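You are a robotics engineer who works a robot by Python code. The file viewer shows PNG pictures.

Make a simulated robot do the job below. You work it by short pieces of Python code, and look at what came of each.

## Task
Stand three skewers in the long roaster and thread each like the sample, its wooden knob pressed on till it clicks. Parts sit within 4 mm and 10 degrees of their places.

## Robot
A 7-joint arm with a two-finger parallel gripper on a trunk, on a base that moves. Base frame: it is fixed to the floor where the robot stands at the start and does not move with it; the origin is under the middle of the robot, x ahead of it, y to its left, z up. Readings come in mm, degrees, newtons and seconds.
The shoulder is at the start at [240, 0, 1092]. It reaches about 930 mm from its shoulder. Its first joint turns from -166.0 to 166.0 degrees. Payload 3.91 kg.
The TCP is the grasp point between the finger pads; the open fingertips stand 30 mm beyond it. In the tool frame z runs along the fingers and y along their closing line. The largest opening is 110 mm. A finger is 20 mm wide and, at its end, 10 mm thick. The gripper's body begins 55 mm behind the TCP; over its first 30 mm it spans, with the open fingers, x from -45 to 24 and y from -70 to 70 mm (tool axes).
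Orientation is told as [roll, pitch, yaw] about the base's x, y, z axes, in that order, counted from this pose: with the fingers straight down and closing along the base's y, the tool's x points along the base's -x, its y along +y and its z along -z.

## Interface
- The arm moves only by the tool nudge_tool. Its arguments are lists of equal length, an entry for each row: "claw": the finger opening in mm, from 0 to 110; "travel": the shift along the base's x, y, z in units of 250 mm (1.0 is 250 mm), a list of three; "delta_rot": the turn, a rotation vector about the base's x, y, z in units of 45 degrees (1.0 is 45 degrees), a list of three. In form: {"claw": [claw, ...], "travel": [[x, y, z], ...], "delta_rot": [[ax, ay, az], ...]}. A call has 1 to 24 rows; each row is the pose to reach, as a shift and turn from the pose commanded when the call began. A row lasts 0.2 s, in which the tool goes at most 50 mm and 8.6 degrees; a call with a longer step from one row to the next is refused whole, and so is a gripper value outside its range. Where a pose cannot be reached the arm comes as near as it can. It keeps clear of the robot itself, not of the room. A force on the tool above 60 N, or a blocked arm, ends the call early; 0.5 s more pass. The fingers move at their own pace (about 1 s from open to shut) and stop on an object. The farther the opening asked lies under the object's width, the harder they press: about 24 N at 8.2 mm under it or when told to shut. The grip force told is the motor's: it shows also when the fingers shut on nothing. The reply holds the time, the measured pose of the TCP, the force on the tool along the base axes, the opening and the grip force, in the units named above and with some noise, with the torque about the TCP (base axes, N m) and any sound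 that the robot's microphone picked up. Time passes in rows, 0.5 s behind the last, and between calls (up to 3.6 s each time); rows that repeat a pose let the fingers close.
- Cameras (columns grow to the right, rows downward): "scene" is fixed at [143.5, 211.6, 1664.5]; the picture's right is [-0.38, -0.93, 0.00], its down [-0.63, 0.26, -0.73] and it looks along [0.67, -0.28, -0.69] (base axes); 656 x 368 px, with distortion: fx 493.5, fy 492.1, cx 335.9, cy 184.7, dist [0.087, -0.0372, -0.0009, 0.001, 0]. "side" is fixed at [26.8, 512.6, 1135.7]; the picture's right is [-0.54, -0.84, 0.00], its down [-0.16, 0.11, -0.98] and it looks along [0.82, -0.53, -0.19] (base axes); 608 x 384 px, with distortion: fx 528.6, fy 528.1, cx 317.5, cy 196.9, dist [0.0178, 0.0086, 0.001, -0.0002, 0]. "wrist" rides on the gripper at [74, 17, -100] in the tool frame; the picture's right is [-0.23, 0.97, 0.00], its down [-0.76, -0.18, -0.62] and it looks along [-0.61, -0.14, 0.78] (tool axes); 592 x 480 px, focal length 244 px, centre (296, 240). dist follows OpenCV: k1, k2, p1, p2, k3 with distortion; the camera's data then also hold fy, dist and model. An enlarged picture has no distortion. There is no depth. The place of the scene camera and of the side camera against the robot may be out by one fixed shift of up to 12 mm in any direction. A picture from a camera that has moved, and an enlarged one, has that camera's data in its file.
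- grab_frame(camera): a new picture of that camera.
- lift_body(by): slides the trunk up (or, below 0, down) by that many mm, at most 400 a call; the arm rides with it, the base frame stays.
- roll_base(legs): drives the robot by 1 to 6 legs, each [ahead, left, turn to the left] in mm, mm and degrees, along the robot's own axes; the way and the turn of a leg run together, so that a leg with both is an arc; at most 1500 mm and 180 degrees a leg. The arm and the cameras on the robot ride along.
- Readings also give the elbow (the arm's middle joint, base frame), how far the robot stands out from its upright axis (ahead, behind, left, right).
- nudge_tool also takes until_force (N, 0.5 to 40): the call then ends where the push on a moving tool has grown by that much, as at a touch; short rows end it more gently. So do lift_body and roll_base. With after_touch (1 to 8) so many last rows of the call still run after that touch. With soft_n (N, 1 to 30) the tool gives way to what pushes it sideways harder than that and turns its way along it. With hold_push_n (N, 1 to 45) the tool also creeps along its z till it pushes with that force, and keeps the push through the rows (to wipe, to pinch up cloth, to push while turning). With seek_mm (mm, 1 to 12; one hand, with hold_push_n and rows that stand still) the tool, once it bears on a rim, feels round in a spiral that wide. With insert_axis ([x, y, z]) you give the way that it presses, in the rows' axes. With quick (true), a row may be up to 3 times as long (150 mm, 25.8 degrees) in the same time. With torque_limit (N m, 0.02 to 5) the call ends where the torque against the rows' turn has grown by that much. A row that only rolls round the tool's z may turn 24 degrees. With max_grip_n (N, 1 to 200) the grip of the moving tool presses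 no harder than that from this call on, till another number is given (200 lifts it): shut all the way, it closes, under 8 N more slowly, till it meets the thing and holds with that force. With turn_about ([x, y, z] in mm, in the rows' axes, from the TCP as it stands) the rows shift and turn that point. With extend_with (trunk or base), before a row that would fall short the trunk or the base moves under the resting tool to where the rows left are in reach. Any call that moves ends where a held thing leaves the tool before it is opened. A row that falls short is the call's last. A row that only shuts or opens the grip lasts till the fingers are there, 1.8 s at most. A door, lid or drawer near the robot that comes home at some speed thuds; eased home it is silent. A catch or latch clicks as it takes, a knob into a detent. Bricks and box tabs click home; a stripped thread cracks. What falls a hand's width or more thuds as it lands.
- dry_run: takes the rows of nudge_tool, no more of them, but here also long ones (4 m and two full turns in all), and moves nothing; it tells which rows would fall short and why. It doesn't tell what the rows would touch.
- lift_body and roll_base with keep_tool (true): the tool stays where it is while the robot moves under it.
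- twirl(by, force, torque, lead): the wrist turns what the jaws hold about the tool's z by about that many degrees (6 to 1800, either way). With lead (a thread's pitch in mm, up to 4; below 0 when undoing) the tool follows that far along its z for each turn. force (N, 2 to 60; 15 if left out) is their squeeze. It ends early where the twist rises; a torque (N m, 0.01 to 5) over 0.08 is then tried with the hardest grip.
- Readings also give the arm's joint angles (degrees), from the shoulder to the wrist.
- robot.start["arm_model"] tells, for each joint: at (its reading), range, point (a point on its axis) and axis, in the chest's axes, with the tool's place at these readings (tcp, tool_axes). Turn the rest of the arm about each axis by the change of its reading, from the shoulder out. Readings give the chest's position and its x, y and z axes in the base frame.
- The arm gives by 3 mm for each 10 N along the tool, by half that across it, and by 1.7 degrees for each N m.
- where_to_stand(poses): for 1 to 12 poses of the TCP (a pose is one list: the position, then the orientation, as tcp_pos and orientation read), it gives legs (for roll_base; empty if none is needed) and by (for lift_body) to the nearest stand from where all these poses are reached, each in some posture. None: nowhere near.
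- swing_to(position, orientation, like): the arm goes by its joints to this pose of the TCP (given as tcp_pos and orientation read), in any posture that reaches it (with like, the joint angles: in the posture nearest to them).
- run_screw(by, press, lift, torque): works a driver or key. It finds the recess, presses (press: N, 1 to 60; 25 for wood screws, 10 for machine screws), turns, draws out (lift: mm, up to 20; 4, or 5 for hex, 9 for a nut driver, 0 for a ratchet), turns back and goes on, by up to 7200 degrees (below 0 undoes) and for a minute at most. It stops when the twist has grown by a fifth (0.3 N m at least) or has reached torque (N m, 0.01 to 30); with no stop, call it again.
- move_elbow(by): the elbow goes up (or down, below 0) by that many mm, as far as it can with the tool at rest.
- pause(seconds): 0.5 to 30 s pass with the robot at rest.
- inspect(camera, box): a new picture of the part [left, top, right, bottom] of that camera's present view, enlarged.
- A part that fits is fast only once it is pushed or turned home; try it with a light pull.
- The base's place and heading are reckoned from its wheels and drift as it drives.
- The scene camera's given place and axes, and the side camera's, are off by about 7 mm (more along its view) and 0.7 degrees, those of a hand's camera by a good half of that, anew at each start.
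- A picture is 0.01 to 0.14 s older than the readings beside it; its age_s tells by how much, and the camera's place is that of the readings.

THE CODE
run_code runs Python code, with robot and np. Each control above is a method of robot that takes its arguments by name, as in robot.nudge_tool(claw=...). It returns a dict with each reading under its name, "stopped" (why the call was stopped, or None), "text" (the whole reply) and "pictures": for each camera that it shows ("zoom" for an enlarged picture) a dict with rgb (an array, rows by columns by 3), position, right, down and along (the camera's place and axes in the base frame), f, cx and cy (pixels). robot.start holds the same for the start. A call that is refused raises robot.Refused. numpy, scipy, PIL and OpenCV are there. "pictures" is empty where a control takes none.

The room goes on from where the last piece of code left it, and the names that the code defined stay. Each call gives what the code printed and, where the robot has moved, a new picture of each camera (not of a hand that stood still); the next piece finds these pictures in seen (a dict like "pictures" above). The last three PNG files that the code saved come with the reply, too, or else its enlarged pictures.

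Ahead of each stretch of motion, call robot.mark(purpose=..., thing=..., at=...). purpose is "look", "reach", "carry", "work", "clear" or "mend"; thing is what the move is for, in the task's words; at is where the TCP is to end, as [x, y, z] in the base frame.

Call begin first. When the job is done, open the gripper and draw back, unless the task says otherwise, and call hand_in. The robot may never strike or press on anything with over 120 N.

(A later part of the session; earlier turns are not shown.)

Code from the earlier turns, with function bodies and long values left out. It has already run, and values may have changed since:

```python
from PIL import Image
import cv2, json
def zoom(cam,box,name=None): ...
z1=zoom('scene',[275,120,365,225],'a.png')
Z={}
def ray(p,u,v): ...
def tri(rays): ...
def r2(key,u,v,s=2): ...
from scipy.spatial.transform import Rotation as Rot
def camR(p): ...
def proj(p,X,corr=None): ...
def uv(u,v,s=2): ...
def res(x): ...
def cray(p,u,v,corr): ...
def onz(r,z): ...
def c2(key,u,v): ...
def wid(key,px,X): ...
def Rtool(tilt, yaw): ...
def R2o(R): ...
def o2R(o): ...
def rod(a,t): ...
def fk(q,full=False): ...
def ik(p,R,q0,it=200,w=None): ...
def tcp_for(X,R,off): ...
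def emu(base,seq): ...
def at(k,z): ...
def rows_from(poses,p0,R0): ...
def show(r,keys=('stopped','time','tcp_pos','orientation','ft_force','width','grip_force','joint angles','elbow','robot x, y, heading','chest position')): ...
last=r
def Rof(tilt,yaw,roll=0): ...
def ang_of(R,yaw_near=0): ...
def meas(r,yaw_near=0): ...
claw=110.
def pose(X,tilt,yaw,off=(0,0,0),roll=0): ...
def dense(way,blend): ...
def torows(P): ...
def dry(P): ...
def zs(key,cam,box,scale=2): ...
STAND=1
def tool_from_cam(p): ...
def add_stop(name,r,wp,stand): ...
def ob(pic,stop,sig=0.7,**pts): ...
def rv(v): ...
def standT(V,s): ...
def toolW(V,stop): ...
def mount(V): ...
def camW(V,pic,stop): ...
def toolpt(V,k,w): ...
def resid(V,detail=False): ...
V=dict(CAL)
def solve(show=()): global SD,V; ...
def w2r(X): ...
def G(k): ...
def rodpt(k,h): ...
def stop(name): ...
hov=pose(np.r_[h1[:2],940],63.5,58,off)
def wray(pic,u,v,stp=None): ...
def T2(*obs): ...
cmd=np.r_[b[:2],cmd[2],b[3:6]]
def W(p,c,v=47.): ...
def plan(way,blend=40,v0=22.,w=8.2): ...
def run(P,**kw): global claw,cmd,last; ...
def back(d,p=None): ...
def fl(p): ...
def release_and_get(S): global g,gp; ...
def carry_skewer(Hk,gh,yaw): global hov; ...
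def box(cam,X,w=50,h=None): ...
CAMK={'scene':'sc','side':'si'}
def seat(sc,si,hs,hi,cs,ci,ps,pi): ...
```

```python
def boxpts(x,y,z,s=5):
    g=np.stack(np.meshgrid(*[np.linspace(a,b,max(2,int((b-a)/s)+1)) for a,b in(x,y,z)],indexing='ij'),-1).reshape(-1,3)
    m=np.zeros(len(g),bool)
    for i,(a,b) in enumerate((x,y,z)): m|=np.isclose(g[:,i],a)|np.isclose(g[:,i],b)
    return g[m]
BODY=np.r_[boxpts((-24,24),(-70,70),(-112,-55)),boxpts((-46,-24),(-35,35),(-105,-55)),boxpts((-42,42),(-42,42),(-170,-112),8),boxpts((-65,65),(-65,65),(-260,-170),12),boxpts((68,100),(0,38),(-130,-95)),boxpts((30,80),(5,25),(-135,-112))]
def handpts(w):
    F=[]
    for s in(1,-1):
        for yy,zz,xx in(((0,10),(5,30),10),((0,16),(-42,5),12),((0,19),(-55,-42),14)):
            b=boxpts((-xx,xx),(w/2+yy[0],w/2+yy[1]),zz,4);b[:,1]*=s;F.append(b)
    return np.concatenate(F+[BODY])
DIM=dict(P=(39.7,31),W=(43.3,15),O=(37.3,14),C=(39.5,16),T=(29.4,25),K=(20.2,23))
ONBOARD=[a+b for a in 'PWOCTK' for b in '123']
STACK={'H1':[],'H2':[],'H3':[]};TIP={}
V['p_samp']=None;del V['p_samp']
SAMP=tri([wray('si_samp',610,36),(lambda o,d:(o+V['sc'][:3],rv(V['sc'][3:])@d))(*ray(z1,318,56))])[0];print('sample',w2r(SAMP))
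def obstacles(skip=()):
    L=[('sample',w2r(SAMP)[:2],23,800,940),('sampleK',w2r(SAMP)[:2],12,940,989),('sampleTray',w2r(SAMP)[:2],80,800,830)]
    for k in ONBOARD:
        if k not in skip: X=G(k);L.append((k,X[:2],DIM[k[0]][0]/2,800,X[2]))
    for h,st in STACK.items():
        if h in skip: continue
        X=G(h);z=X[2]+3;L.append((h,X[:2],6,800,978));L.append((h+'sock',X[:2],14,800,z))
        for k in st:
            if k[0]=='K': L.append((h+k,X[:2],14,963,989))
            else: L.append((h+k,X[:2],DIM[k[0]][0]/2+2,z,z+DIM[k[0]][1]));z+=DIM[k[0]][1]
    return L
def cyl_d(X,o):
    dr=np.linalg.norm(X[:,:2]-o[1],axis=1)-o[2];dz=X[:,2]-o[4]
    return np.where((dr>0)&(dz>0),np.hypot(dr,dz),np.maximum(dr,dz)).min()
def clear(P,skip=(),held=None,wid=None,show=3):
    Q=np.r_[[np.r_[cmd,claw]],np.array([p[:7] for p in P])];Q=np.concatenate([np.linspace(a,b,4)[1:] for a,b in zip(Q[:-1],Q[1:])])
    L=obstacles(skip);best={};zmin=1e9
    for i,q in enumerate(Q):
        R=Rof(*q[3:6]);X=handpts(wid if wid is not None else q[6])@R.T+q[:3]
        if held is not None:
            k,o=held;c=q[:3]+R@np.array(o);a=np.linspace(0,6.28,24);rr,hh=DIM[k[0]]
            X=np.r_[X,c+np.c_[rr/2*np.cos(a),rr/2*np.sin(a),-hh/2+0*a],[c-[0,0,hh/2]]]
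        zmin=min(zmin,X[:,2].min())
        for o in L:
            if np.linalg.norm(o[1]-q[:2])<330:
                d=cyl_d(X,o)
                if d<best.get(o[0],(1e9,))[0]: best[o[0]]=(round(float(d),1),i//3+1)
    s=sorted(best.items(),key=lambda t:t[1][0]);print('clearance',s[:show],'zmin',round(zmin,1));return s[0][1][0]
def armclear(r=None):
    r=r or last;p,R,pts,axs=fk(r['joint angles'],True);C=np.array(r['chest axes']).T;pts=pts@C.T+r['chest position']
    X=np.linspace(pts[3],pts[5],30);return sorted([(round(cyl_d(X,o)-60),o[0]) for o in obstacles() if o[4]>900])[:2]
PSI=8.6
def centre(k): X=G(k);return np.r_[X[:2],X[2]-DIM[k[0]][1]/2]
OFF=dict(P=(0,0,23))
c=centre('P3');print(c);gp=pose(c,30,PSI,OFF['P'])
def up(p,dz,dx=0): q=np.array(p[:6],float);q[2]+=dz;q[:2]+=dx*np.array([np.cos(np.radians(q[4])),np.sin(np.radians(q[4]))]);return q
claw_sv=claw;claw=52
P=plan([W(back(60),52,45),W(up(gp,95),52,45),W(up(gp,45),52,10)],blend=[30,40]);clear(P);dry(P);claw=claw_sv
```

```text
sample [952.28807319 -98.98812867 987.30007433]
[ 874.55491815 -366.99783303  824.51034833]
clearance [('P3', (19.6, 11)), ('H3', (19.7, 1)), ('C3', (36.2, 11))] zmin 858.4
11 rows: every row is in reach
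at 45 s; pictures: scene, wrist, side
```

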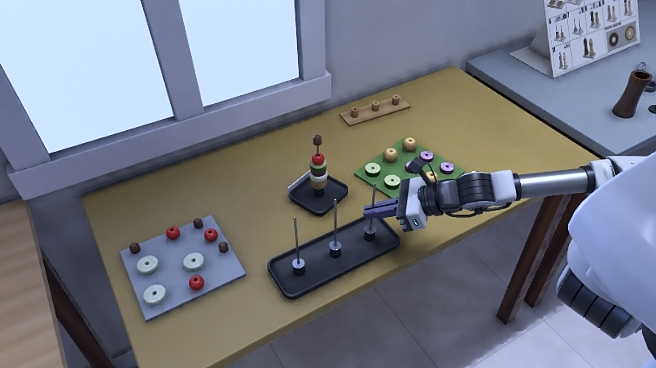

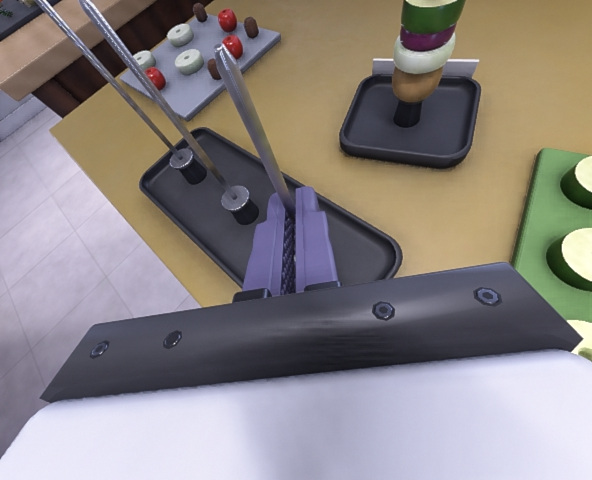

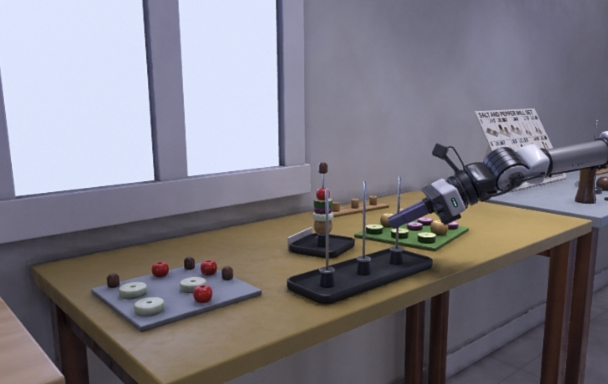

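```python
robot.mark(purpose='clear',thing='third skewer',at=fl(back(60)))
run([W(cmd,36)])
robot.mark(purpose='reach',thing='potato',at=fl(gp))
P=plan([W(back(60),52,45),W(up(gp,85),52,45),W(gp,52,8)],blend=[30,35])
if clear(P,skip=['P3'])>5: run(P)
stop('s6')
zs('w6','wrist',[180,90,440,300],2)
```

```text
1 rows t 46.2 stop None | meas [ 767.9 -163.1  899.3   63.5   56.1    0.3] d [ 0.  -0.2 -0.1] F [-0.4, 0.7, 0.5] w 35.7 g 0.0 elb [500.8, -629.9, 1049.6] q [  80.   86. -107.  139. -135.   22.   33.] {'mean force': [0.1, -0.1, 0.11]}
clearance [('C3', (11.0, 13)), ('H3', (12.8, 1)), ('O3', (13.9, 13))] zmin 813.4
13 rows t 49.2 stop None | meas [ 861.8 -368.5  843.    29.9    8.3    0. ] d [-1.4  0.2 -1.4] F [-0.4, 0.0, -0.3] w 51.9 g 0.1 elb [515.4, -621.5, 1137.5] q [  77.  100. -106.  121. -116.   51.   55.] 
s6 cam-read [1.6 0.8 1.2] [ 0.04 -0.14 -0.01]
at 49 s; pictures: scene, wrist, side, w6.png
```

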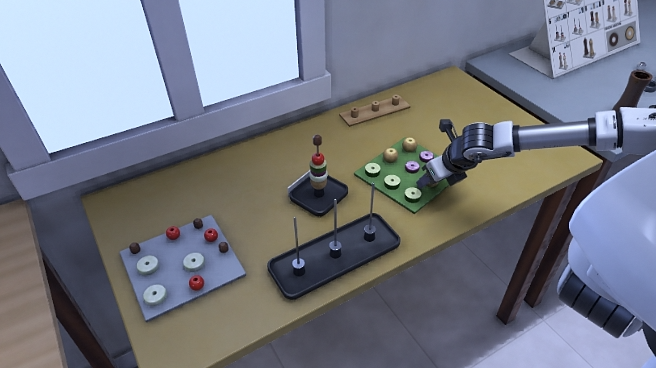

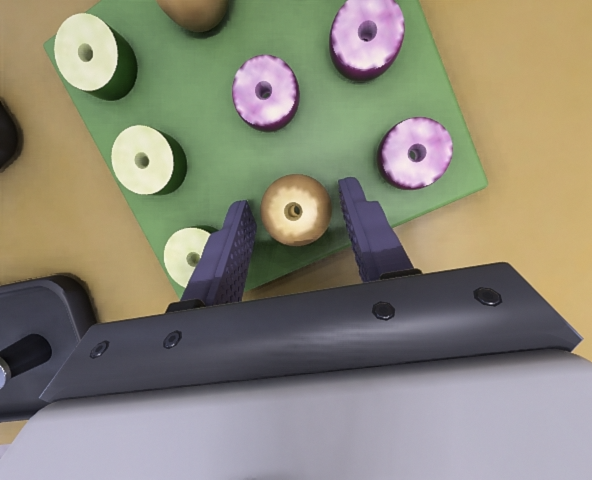

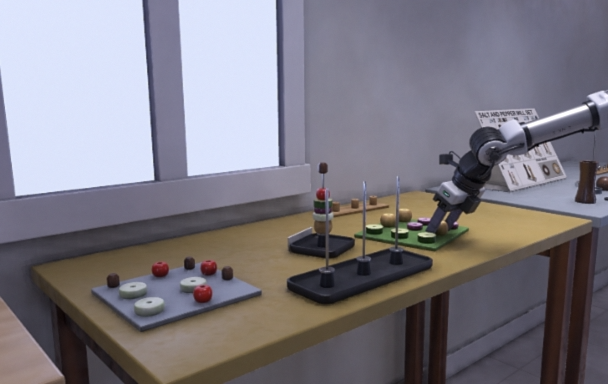

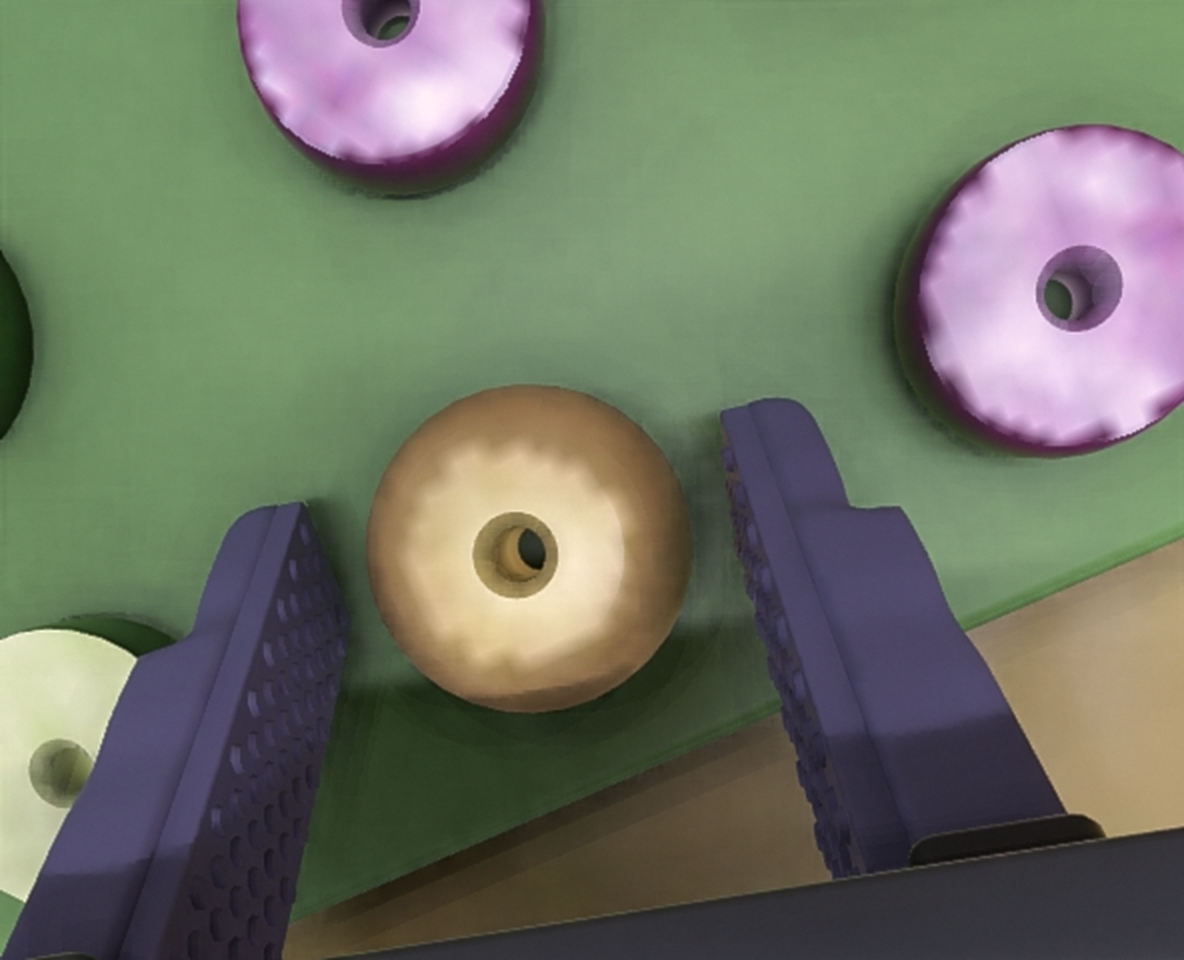

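```python
Z['w6r']=dict(robot.grab_frame(camera='wrist')['pictures']['wrist'],scale=1)
ob('w6','s6',1.0,P3=(515,555),O3=(1079,288));ob('w6','s6',1.2,f_mp=(303,501),f_mm=(351,625),f_pp=(721,412))
ob('w6r','s6',0.7,C1=(85.5,52),C2=(141.5,159.5),O1=(263.5,90.5),O2=(367.5,31))
solve(['P3'])
print('s6 noise',V['n_s6'].round(2))
run([W(cmd,0)],max_grip_n=10)
def crop(cam,X,half=90,w=None,stp=None):
    # 6x view centred on X
    if cam=='wrist':
        p0=robot.grab_frame(camera='wrist')['pictures']['wrist'];t,R=tool_now();mt,mR=mount(V);q=mR@R.T@(X-t-R@mt);u=296+p0['f']*q[0]/q[2];v=240+p0['f']*q[1]/q[2]
        w=w or 100;b=[int(u-w/2),int(v-w*.4),int(u+w/2),int(v+w*.4)]
    else: b=box(cam,X,w or 100)
    return zoom(cam,b)
def tool_now():
    t2,R2=tool_from_cam(robot.grab_frame(camera='wrist')['pictures']['wrist']);t1=np.array(last['tcp_pos']);R1=o2R(last['orientation'])
    return (t1+t2)/2,Rot.from_matrix([R1,R2]).mean().as_matrix()
def pix(p,c,X):
    Rs,ts=standT(V,STAND);o=np.array(p['position'])+V[c][:3];R=camR(p)@rv(V[c][3:]).T;q=R@(Rs@X+ts-o)
    return np.array([p['cx']+p['f']*q[0]/q[2],p['cy']+p['f']*q[1]/q[2]])
MON={}
def montage(items,name='m.png',half=40,sc=4):
    # items: (label,cam,X); tiles with ticks, tile centre = prediction
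    tiles=[]
    for lab,cam,X in items:
        p=crop(cam,X);c=np.round(pix(p,CAMK[cam],X)).astype(int)
        im=np.pad(p['rgb'],((half,half),(half,half),(0,0)))[c[1]:c[1]+2*half,c[0]:c[0]+2*half]
        t=cv2.resize(im,None,fx=sc,fy=sc,interpolation=cv2.INTER_CUBIC).copy()
        cv2.putText(t,lab+' '+cam,(3,12),0,0.45,(255,255,255),1);cv2.rectangle(t,(0,0),(t.shape[1]-1,t.shape[0]-1),(0,0,0),1)
        tiles.append(t);MON[lab,cam]=(p,c-half,sc,len(tiles)-1)
    n=len(tiles);cols=3 if n>2 and n!=4 else 2;S=2*half*sc;rows=-(-n//cols)
    M=np.zeros((rows*S,cols*S,3),np.uint8)
    for i,t in enumerate(tiles): M[i//cols*S:i//cols*S+S,i%cols*S:i%cols*S+S]=t
    for k in [(l,c) for l,c,_ in items]: p,o,s_,i=MON[k];MON[k]=(p,o,s_,np.array([i%cols*S,i//cols*S]))
    Image.fromarray(M).save(name)
def mray(lab,cam,u,v):
    p,o,sc,t0=MON[lab,cam];x=(np.array([u,v])-t0+0.5)/sc-0.5+o;c=CAMK[cam]
    o_,d=ray(p,*x);return o_+V[c][:3],rv(V[c][3:])@d
def mtri(lab,a,b):
    x,e=tri([mray(lab,'scene',*a),mray(lab,'side',*b)]);return w2r(x),round(e[0],2)
def tipviews(hs=('H1','H2','H3')):
    montage([(h,cam,np.r_[G(h)[:2],977]) for cam in('scene','side') for h in hs])
tipviews()
zs('wh','wrist',[246,170,346,250],1)
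```

```text
cost 20.9 n 344 168
sc [-9.77 -3.17  2.56  0.2   0.48 -0.5 ] [1.81 1.75 1.43 0.07 0.06 0.22]
si [ 4.8  -0.49 -3.82  0.15 -0.1   0.18] [2.89 2.13 1.1  0.05 0.06 0.22]
w [-2.67 -0.16  3.93 -0.21  0.01  0.1 ] [0.38 0.24 0.62 0.08 0.08 0.07]
led [  6.94 -56.65 -88.13] [0.39 0.51 0.67]
fing [ 9.57  0.92 29.8 ] [0.13 0.18 0.44]
st1 [-1.93  6.17  0.25] [1.11 1.87 0.22]
bad []
P3 [ 874.4 -367.1  840.1] [1.2 2.  0.7]
s6 noise [ 0.18  0.21  0.08 -0.   -0.01  0.03]
1 rows t 50.8 stop None | meas [ 861.7 -368.5  843.    29.9    8.3    0. ] d [-1.5  0.2 -1.4] F [-0.4, 0.1, -0.5] w 38.0 g 9.2 elb [515.4, -621.5, 1137.5] q [  77.  100. -106.  121. -116.   51.   55.] {'mean force': [0.16, -0.19, -0.04]}
at 51 s; pictures: scene, wrist, side, m.png, wh.png
```

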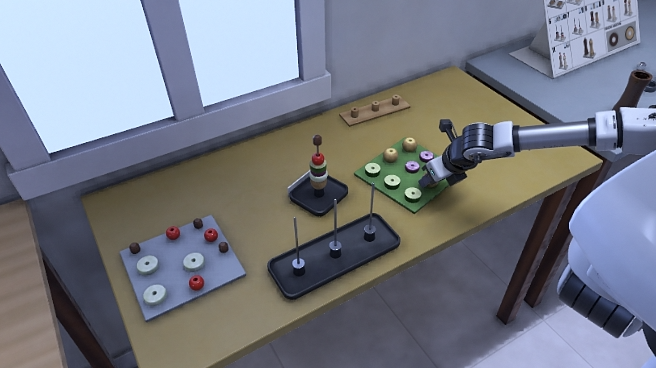

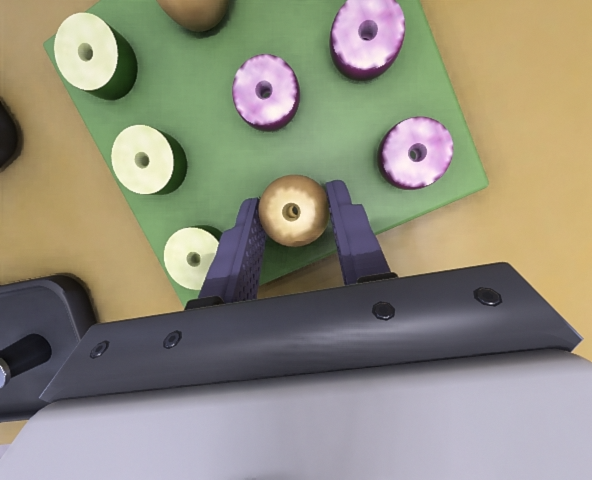

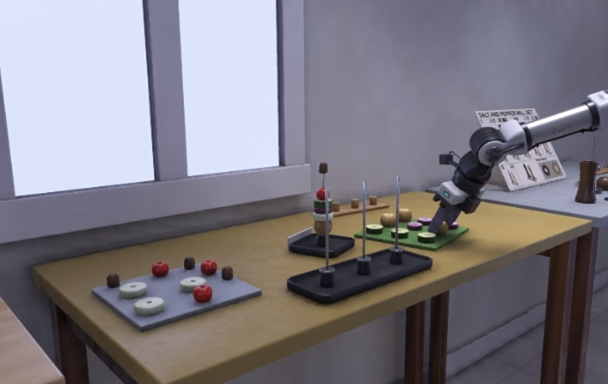

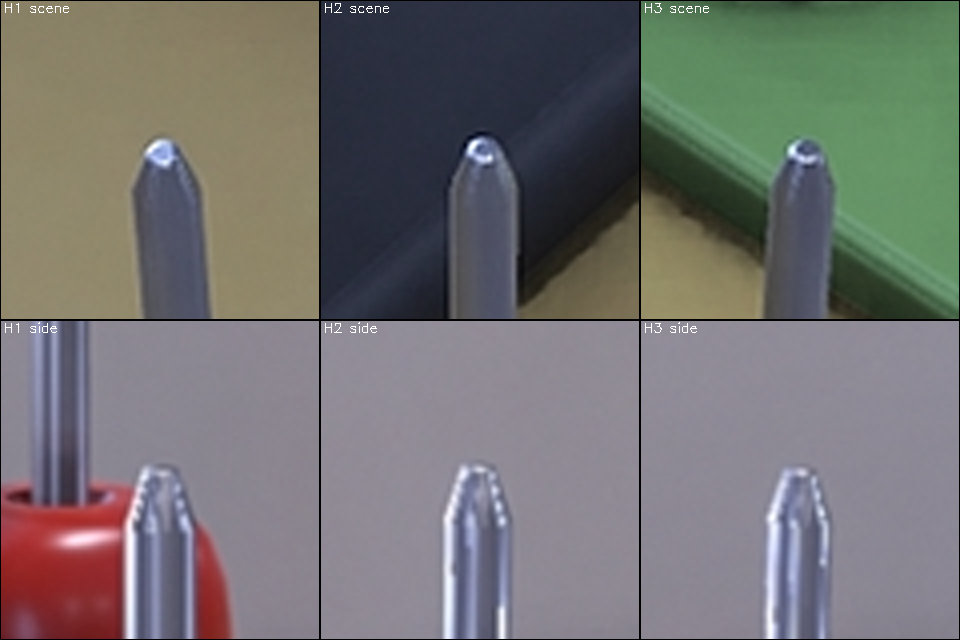

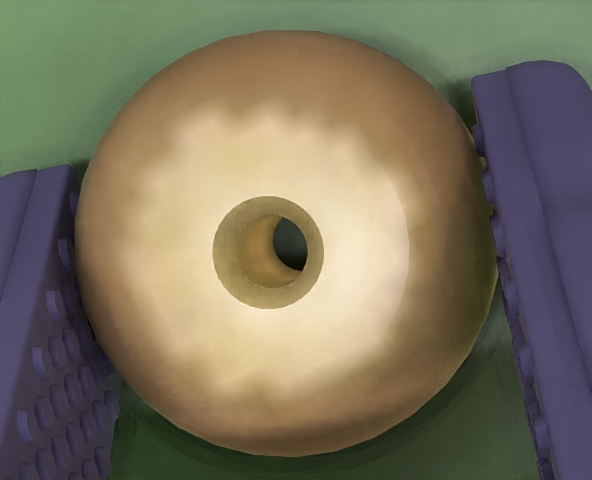

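```python
for h,a,b in(('H1',(163,151),(158,469)),('H2',(481,150),(478,467)),('H3',(803,151),(798,470))):
    TIP[h],e=mtri(h,a,b);print(h,TIP[h].round(1),(TIP[h]-G(h)).round(1),e)
def toolray(pic,u,v):
    p=Z[pic];u,v=uv(u,v,p.get('scale',2));mt,mR=mount(V);d=mR.T@np.array([(u-p['cx'])/p['f'],(v-p['cy'])/p['f'],1]);return mt,d/np.linalg.norm(d)
def inhand(k,pic,u,v):
    t,R=tool_now();o,d=toolray(pic,u,v);X=onz((t+R@o,R@d),G(k)[2]);print('shift',(X-G(k)).round(1))
    return R.T@(X-[0,0,DIM[k[0]][1]/2]-t)
held=('P3',inhand('P3','wh',268,252));print(held)
def carry(Hk,via=(),tilt=30,gap=8):
    global hov
    k,o=held;hh=DIM[k[0]][1]
    if k in ONBOARD: ONBOARD.remove(k)
    hov=pose(TIP[Hk]+[0,0,gap+hh/2],tilt,PSI,o)
    seatz=G(Hk)[2]+3+sum(DIM[a[0]][1] for a in STACK[Hk])+hh/2
    robot.mark(purpose='carry',thing=NAME[k[0]],at=fl(pose(np.r_[G(Hk)[:2],seatz],tilt,PSI,o)))
    way=[W(up(cmd,70),0,47)]+[W(pose(v_,tilt,PSI,o),0,47) for v_ in via]+[W(up(hov,22),0,30),W(hov,0,7)]
    P=plan(way,blend=[50]+[70]*len(via)+[20],v0=14)
    if clear(P,held=held,wid=DIM[k[0]][0])>4 and len(P)<=24: run(P);print('arm',armclear())
    else: print('NOT RUN',len(P))
NAME=dict(P='potato',W='white slice',O='red onion slice',C='courgette slice',T='tomato',K='wooden knob')
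carry('H3',via=[[815,-235,1020]])
def hoverviews(Hk):
    zs('wh2','wrist',[246,170,346,250],1)
    zs('sh2','side',box('side',TIP[Hk]+[0,0,15],100),1)
hoverviews('H3')
```

```text
H1 [749.3  26.9 978. ] [ -0.   -0.  144.8] 0.18
H2 [762.7 -62.  978. ] [  0.4  -0.  144.8] 0.03
H3 [ 775.6 -150.9  978. ] [  0.1   0.1 144.9] 0.09
shift [-0.6  0.7  0. ]
('P3', array([ 0.4233568 , -0.02526344, 22.18324038]))
clearance [('H3', (8.0, 11)), ('C3', (18.9, 1)), ('O3', (20.8, 1))] zmin 815.4
11 rows t 53.4 stop None | meas [ 764.6 -151.4 1020.5   29.9    8.3    0. ] d [ 0.3  1.2 -0. ] F [-0.1, 0.3, -0.9] w 38.0 g 9.1 elb [615.9, -522.8, 1207.2] q [ 55. 108. -77. 134. -98.  82.  83.] 
arm [(183, 'H3'), (198, 'H2')]
at 53 s; pictures: scene, wrist, side, wh2.png, sh2.png
```

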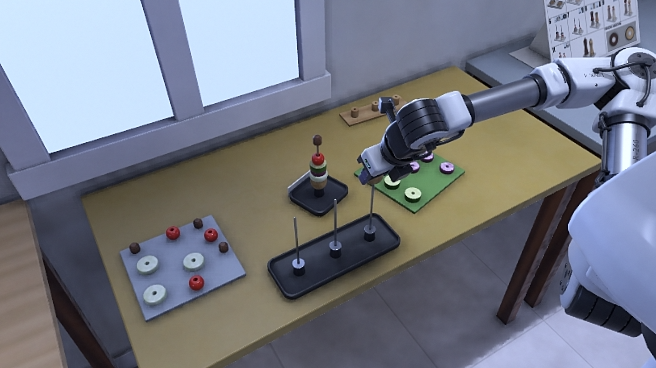

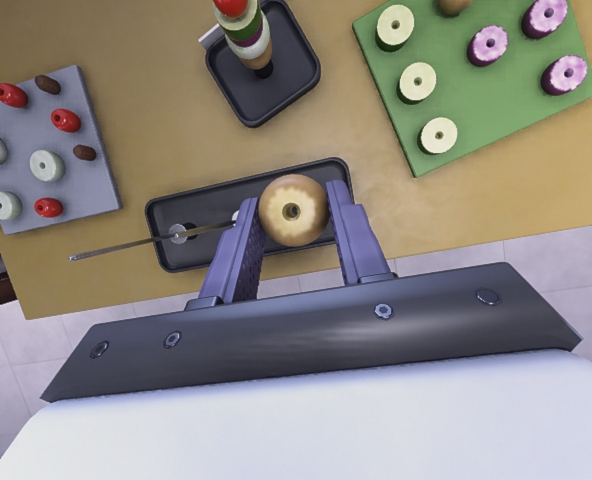

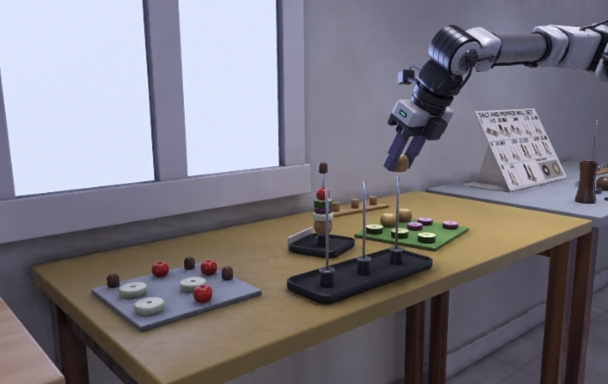

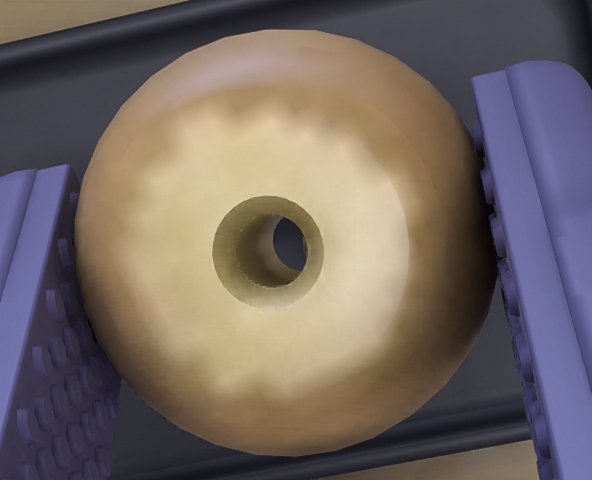

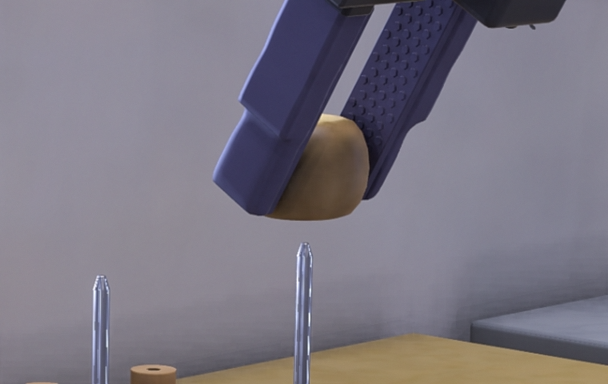

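```python
def find_led(cam,X):
    p=crop(cam,X);c=pix(p,CAMK[cam],X);im=p['rgb'].astype(float)
    gsc=im[...,1]-im[...,0]*0.5-im[...,2]*0.2
    m=((im[...,1]>170)&(im[...,1]-im[...,0]>45)&(im[...,1]-im[...,2]>8)).astype(np.uint8)
    n,lab,st,cen=cv2.connectedComponentsWithStats(m)
    best=None
    for i in range(1,n):
        if 6<=st[i,4]<=200 and max(st[i,2:4])<18:
            d=np.linalg.norm(cen[i]-c)
            if d<30 and(best is None or d<best[0]): best=(d,cen[i],st[i,4])
    if best is None: return None
    o,d=ray(p,*best[1]);k=CAMK[cam];return (o+V[k][:3],rv(V[k][3:])@d),p,best
def tool_vis():
    t,R=tool_now();L=t+R@V['led'];f=[find_led(c,L) for c in('scene','side')]
    Rs,ts=standT(V,STAND)
    if all(f):
        x,e=tri([a[0] for a in f]);d=w2r(x)-L;print('led both',d.round(2),round(e[0],2),[a[2][2] for a in f])
    elif any(f):
        o,dd=[a for a in f if a][0][0];Lw=Rs@L+ts;x=o+dd*((Lw-o)@dd);d=w2r(x)-L;print('led one',[bool(a) for a in f],d.round(2))
    else: d=np.zeros(3);print('led none')
    return t+d,R
def hover_err(Hk):
    t,R=tool_vis();k,o=held;c=t+R@o;hh=DIM[k[0]][1];e=TIP[Hk]-(c-[0,0,hh/2])
    mt,mR=mount(V);q=mR@(R.T@(TIP[Hk]-t)-mt);p=Z['wh2'];q2=mR@(R.T@(c-[0,0,hh/2]-t)-mt)
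    print('tip - hole',e.round(2),'| tool-cmd',(t-cmd[:3]).round(2),'| tip px',(np.array([p['cx'],p['cy']])+p['f']*q[:2]/q[2]).round(),'side px of centre',pix(Z['sh2'],'si',c).round(),'tip',pix(Z['sh2'],'si',TIP[Hk]).round())
    return e
e=hover_err('H3')
```

```text
led both [ 0.65  0.42 -0.35] 0.14 [np.int32(17), np.int32(31)]
tip - hole [-0.86 -0.57 -7.47] | tool-cmd [ 0.87  0.62 -0.52] | tip px [318. 243.] side px of centre [303. 168.] tip [305. 243.]
at 53 s; pictures: 162_zoom.png, 163_zoom.png
```

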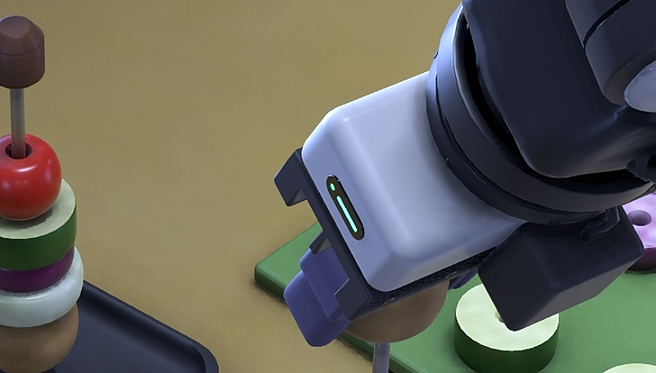

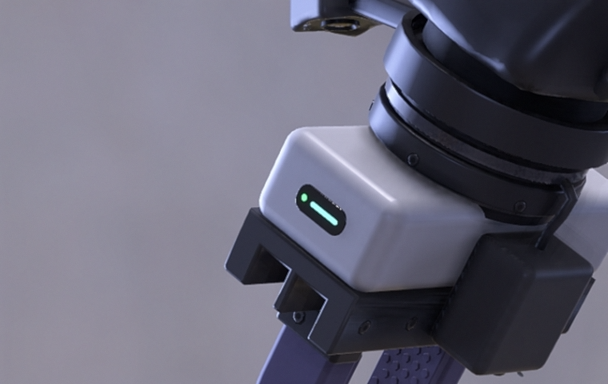

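```python
t,R=tool_now();mt,mR=mount(V);lens=t+R@mt
p=crop('side',lens);im=p['rgb'].copy()
for X,col in((lens,(255,0,0)),(t+R@held[1]+[0,0,123.5],(0,255,0)),(t+R@held[1]+[0,0,100],(0,255,0))):
    cv2.circle(im,tuple(int(a) for a in pix(p,'si',X)),3,col,-1)
p2=crop('scene',lens);im2=p2['rgb'].copy()
for X,col in((lens,(255,0,0)),(t+R@held[1]+[0,0,123.5],(0,255,0)),(t+R@held[1]+[0,0,100],(0,255,0))):
    cv2.circle(im2,tuple(int(a) for a in pix(p2,'sc',X)),3,col,-1)
Image.fromarray(np.hstack([im[:373],im2])).save('m.png')
```

```text
at 53 s; pictures: m.png
```

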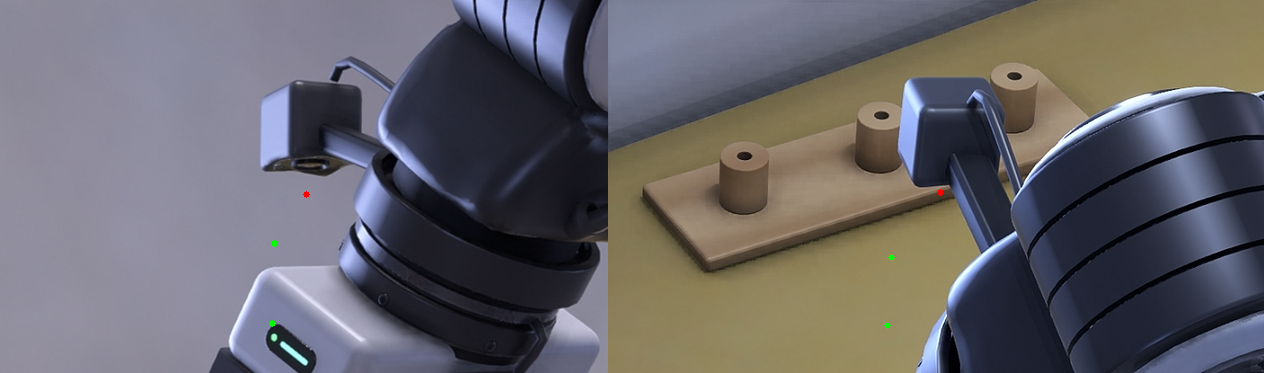

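```python
def thread(Hk,e,above=2.5):
    k,o=held;hh=DIM[k[0]][1]
    t=cmd.copy();t[:2]+=e[:2]
    a=up(t,e[2]+3);b=up(t,e[2]-13)
    r=run(plan([W(a,0,5),W(b,0,5)],v0=5,blend=1),until_force=3.5)
    if r['stopped']: return False
    seat=G(Hk)[2]+3+sum(DIM[a_[0]][1] for a_ in STACK[Hk])
    c=up(t,e[2]-(TIP[Hk][2]-seat)+above);c[:2]+=(G(Hk)-TIP[Hk])[:2]*(TIP[Hk][2]-seat)/145
    m=(cmd+c)/2
    r=run(plan([W(m,0,28),W(c,0,6)],v0=14,blend=1))
    return not r['stopped']
ok=thread('H3',e)
zs('sh3','side',box('side',G('H3')+[0,0,30],120),1)
```

```text
5 rows t 54.8 stop None | meas [ 762.7 -153.5 1000.    29.9    8.3    0. ] d [-0.7 -0.3 -0.1] F [0.3, -0.6, -1.0] w 38.0 g 8.5 elb [619.6, -528.1, 1200.6] q [  55.  107.  -80.  135. -101.   80.   84.] 
8 rows t 56.9 stop None | meas [ 763.6 -153.9  871.1   29.9    8.3    0. ] d [ 0.3 -0.6 -2.6] F [-0.3, -0.2, -0.2] w 38.0 g 8.5 elb [644.4, -519.0, 1132.4] q [  51.   98. -100.  137. -122.   76.   92.]
at 57 s; pictures: scene, wrist, side, sh3.png
```

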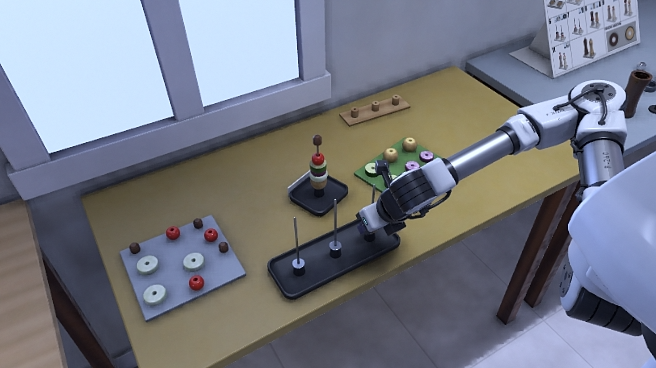

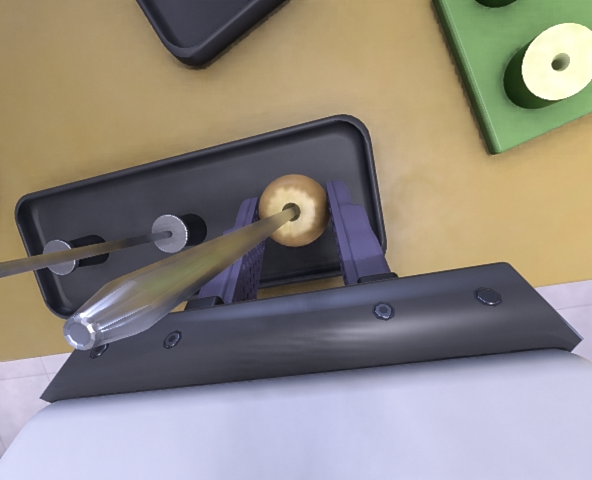

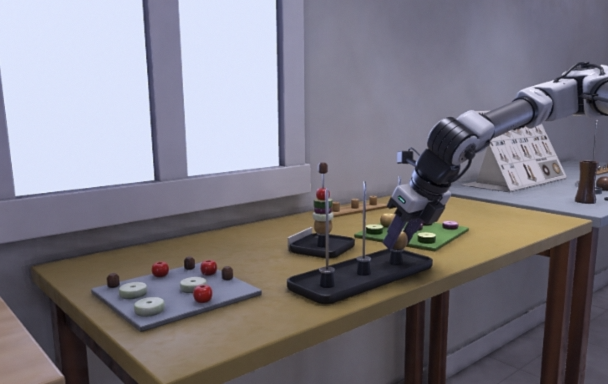

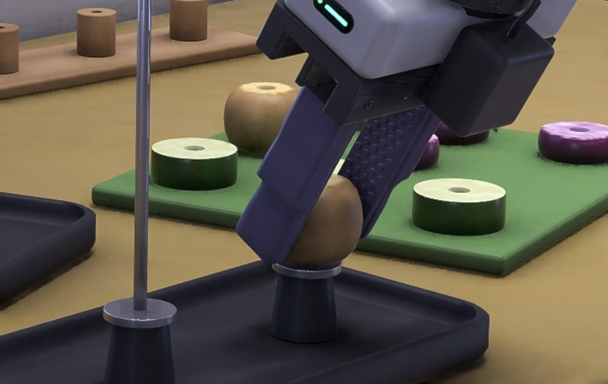

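```python
def release(Hk):
    k,o=held;w=DIM[k[0]][0]
    STACK[Hk].append(k)
    z=cmd[:3]+Rof(*cmd[3:])@o
    robot.mark(purpose='clear',thing=NAME[k[0]],at=fl(up(cmd,1010-z[2])))
    run([W(cmd,round(w+12))])
def reach(k,via=(),tilt=30,yaw=PSI,zfree=1030,dz=0,go=True):
    global gp
    w=round(DIM[k[0]][0]+12);o=OFF[k[0]]
    gp=up(pose(centre(k),tilt,yaw,o),dz)
    robot.mark(purpose='reach',thing=NAME[k[0]],at=fl(gp))
    z=(cmd[:3]+Rof(*cmd[3:])@held[1])[2]
    way=[W(up(cmd,zfree-z,-8),claw,47)]+[W(pose(v_,tilt,yaw,o),w,47) for v_ in via]+[W(up(gp,90),w,44),W(gp,w,7)]
    P=plan(way,blend=[45]+[80]*len(via)+[45],v0=22)
    if clear(P,skip=[k])>3 and len(P)<=24 and go: run(P);print('arm',armclear());return True
    print('NOT RUN',len(P));return False
def grip(k,n=10):
    run([W(cmd,0)],max_grip_n=n)
    zs('wh','wrist',[246,170,346,250],1)
release('H3')
if reach('P1',via=[[900,-250,1010]]): grip('P1')
```

```text
1 rows t 57.6 stop None | meas [ 763.6 -153.9  871.    29.9    8.3    0. ] d [ 0.3 -0.6 -2.7] F [1.1, -0.6, 0.3] w 51.7 g 0.0 elb [644.4, -519.0, 1132.4] q [  51.   98. -100.  137. -123.   76.   92.] {'mean force': [0.17, 0.21, -0.02]}
clearance [('H3P3', (3.7, 1)), ('P2', (10.4, 17)), ('C1', (11.2, 17))] zmin 813.5
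17 rows t 61.4 stop None | meas [ 984.1 -319.3  843.4   29.9    8.3    0. ] d [ 0.6  0.5 -1.1] F [-0.2, 0.4, -0.1] w 51.7 g 0.1 elb [605.4, -563.0, 1066.5] q [  60.   88.  -97.   98. -114.   60.   44.] 
arm [(152, 'H3'), (176, 'sampleK')]
1 rows t 62.8 stop None | meas [ 983.9 -319.3  843.5   29.9    8.3    0. ] d [ 0.4  0.5 -1. ] F [0.2, -0.5, 0.3] w 37.8 g 9.1 elb [607.4, -566.7, 1066.7] q [  60.   88.  -97.   98. -114.   60.   44.] {'mean force': [-0.06, 0.16, 0.13]}
at 63 s; pictures: scene, wrist, side, wh.png
```

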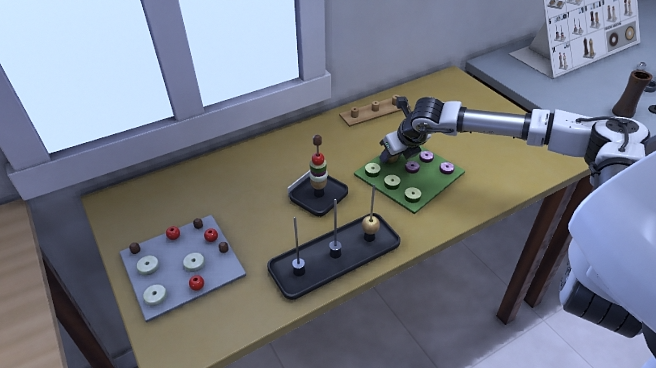

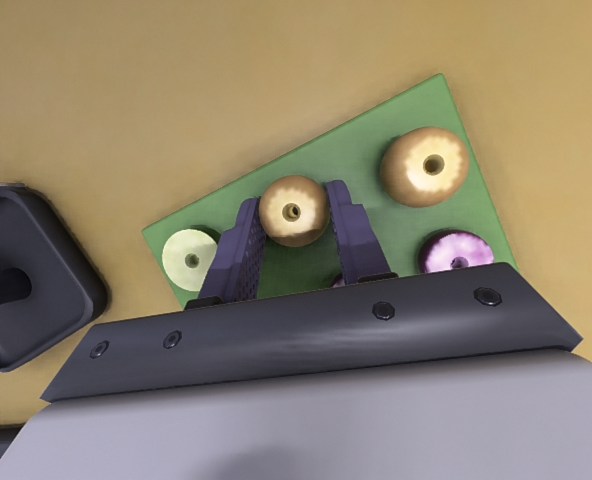

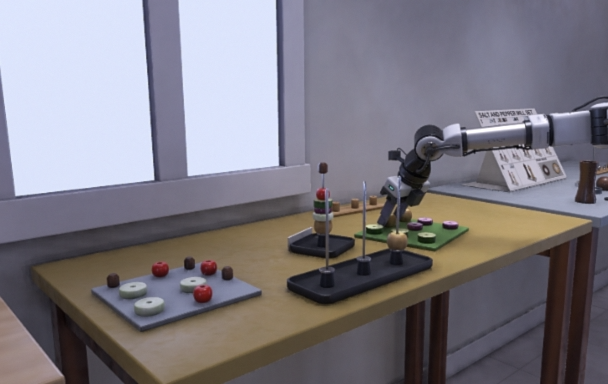

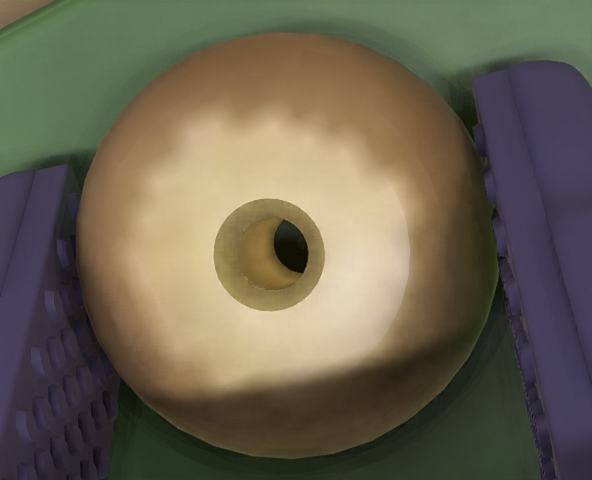

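```python
from scipy.ndimage import map_coordinates,gaussian_filter
from scipy.optimize import minimize
def holefit(pic,c0,r0,span=8):
    im=Z[pic]['rgb'].astype(float);im=np.stack([gaussian_filter(im[...,i],1.0) for i in range(3)],-1);a=np.linspace(0,2*np.pi,90,endpoint=False)
    def sc(x):
        s=0
        for sg in(1,-1):
            r=x[2]+sg*1.8;s=s+sg*np.stack([map_coordinates(im[...,i],[x[1]+r*np.sin(a),x[0]+r*np.cos(a)],order=1) for i in range(3)],-1)
        return -np.sqrt(np.linalg.norm(s,axis=1)).mean()
    best=min(([c0[0]+dx,c0[1]+dy,r] for dx in range(-span,span+1,2) for dy in range(-span,span+1,2) for r in(r0-2,r0,r0+2)),key=sc)
    s=minimize(sc,best,method='Nelder-Mead',options=dict(initial_simplex=np.r_[[best],np.array(best)+np.eye(3)],xatol=.1,fatol=.01));return s.x.round(1),round(-s.fun,1)
def place(k,Hk,c0,r0,via,auto=True,**kw):
    global held,e
    h0,_=holefit('wh',c0,r0);held=(k,inhand(k,'wh',*h0[:2]));print('hole',h0,'held',held[1].round(1))
    carry(Hk,via=via);hoverviews(Hk)
    h1,_=holefit('wh2',h0[:2],h0[2]);print('hole now',h1)
    e=hover_err(Hk)
    if auto and np.abs(h1-h0).max()<4 and np.abs(e[:2]).max()<3 and -11<e[2]<-4:
        ok=thread(Hk,e,**kw);zs('sh3','side',box('side',G(Hk)+[0,0,55],160),1);return ok
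    print('HOLD');return False
ok=place('P1','H2',(269,255),56,[[870,-190,1025]],above=3.5)
```

```text
shift [ 0.4 -0.2  0. ]
hole [268.7 254.4  55.9] held [ 0.4  0.  21.8]
clearance [('H2', (8.0, 13)), ('P2', (18.3, 1)), ('C1', (19.1, 1))] zmin 816.2
13 rows t 66.0 stop None | meas [ 751.6  -63.5 1017.3   30.     8.7    0. ] d [ 0.1  0.1 -2.8] F [0.0, -0.7, -0.5] w 37.8 g 9.1 elb [678.8, -440.6, 1196.6] q [  38.  107.  -79.  128. -100.   89.   92.] 
arm [(183, 'H2'), (186, 'H3')]
hole now [268.6 254.2  55.9]
led both [0.47 0.02 1.42] 0.1 [np.int32(20), np.int32(33)]
tip - hole [-0.61  0.04 -6.65] | tool-cmd [ 0.61 -0.07 -1.35] | tip px [313. 244.] side px of centre [308. 169.] tip [308. 245.]
4 rows t 67.2 stop None | meas [ 751.   -62.8 1000.7   30.     8.7    0. ] d [0.1 0.8 0.2] F [0.4, 0.7, -0.6] w 37.8 g 8.6 elb [678.1, -437.0, 1188.6] q [  37.  106.  -82.  129. -103.   88.   93.] 
8 rows t 69.2 stop None | meas [749.9 -63.8 874.9  30.    8.7   0. ] d [-0.7 -0.2 -0.2] F [-0.2, 0.3, -0.3] w 37.8 g 8.9 elb [694.6, -430.7, 1129.2] q [  34.   97.  -99.  131. -121.   82.  100.]
at 69 s; pictures: scene, wrist, side, wh2.png, sh2.png, sh3.png
```

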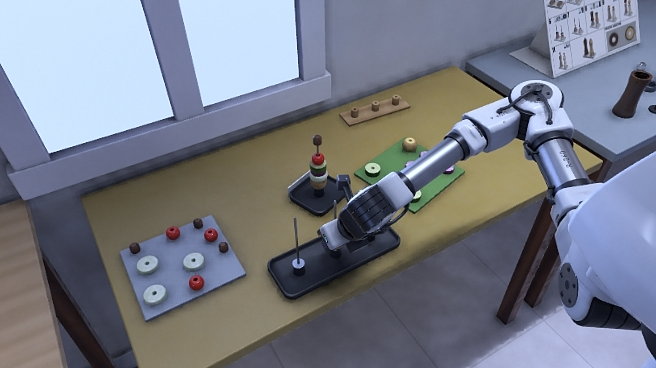

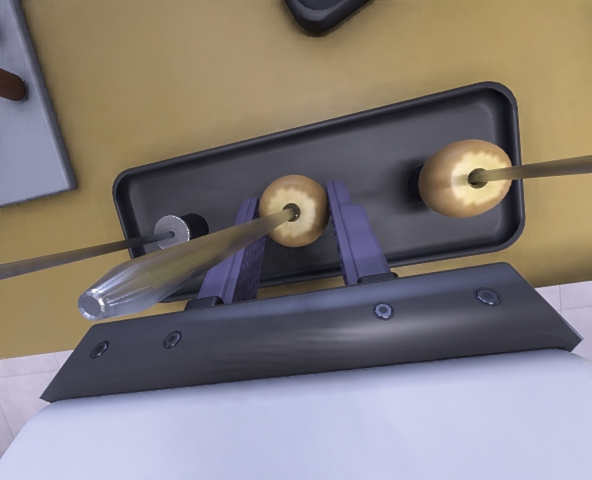

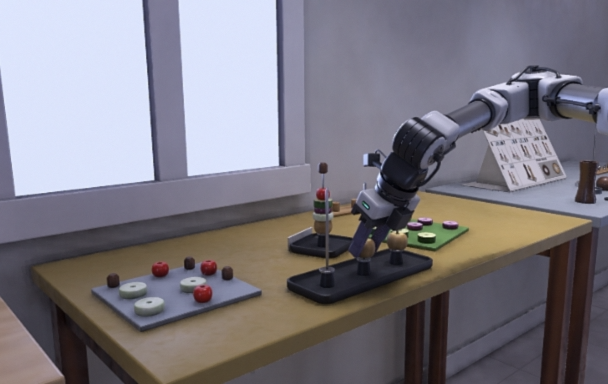

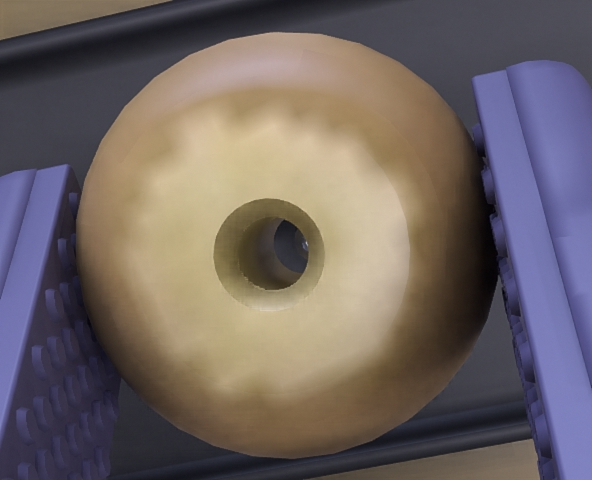

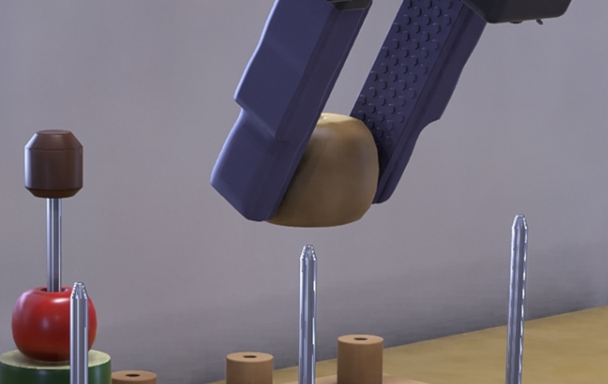

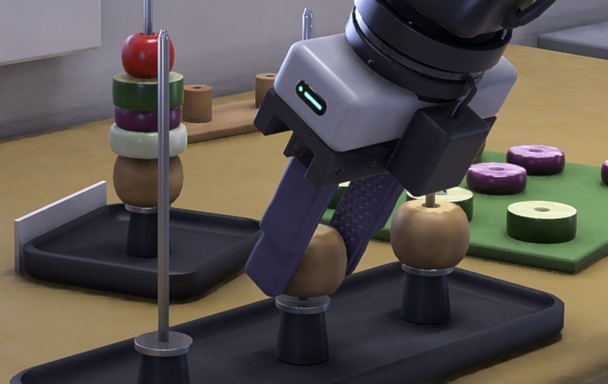

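```python
release('H2')
if reach('P2',via=[[900,-230,1020]],zfree=1035): grip('P2')
```

```text
1 rows t 70.0 stop None | meas [749.7 -63.9 874.9  30.    8.7   0. ] d [-0.9 -0.3 -0.2] F [-0.3, 0.7, 0.3] w 52.0 g 0.1 elb [696.3, -430.9, 1125.8] q [  34.   97.  -99.  131. -121.   82.  100.] {'mean force': [0.17, 0.19, -0.09]}
clearance [('H2P1', (4.0, 1)), ('H2', (12.9, 1)), ('H2sock', (20.1, 1))] zmin 813.6
19 rows t 74.2 stop None | meas [1002.5 -388.6  843.8   30.     8.7    0. ] d [ 0.3 -1.3 -0.7] F [0.0, -0.4, 1.2] w 52.0 g 0.1 elb [587.4, -581.5, 1039.6] q [  64.   83.  -92.   91. -112.   61.   30.] 
arm [(220, 'H3'), (237, 'sample')]
1 rows t 75.6 stop None | meas [1002.4 -388.5  844.    30.     8.8    0. ] d [ 0.2 -1.2 -0.5] F [-0.2, 0.2, 2.0] w 36.7 g 8.9 elb [587.4, -581.5, 1039.6] q [  64.   83.  -92.   91. -112.   61.   30.] {'mean force': [-0.06, 0.12, 0.09]}
at 76 s; pictures: scene, wrist, side, wh.png
```

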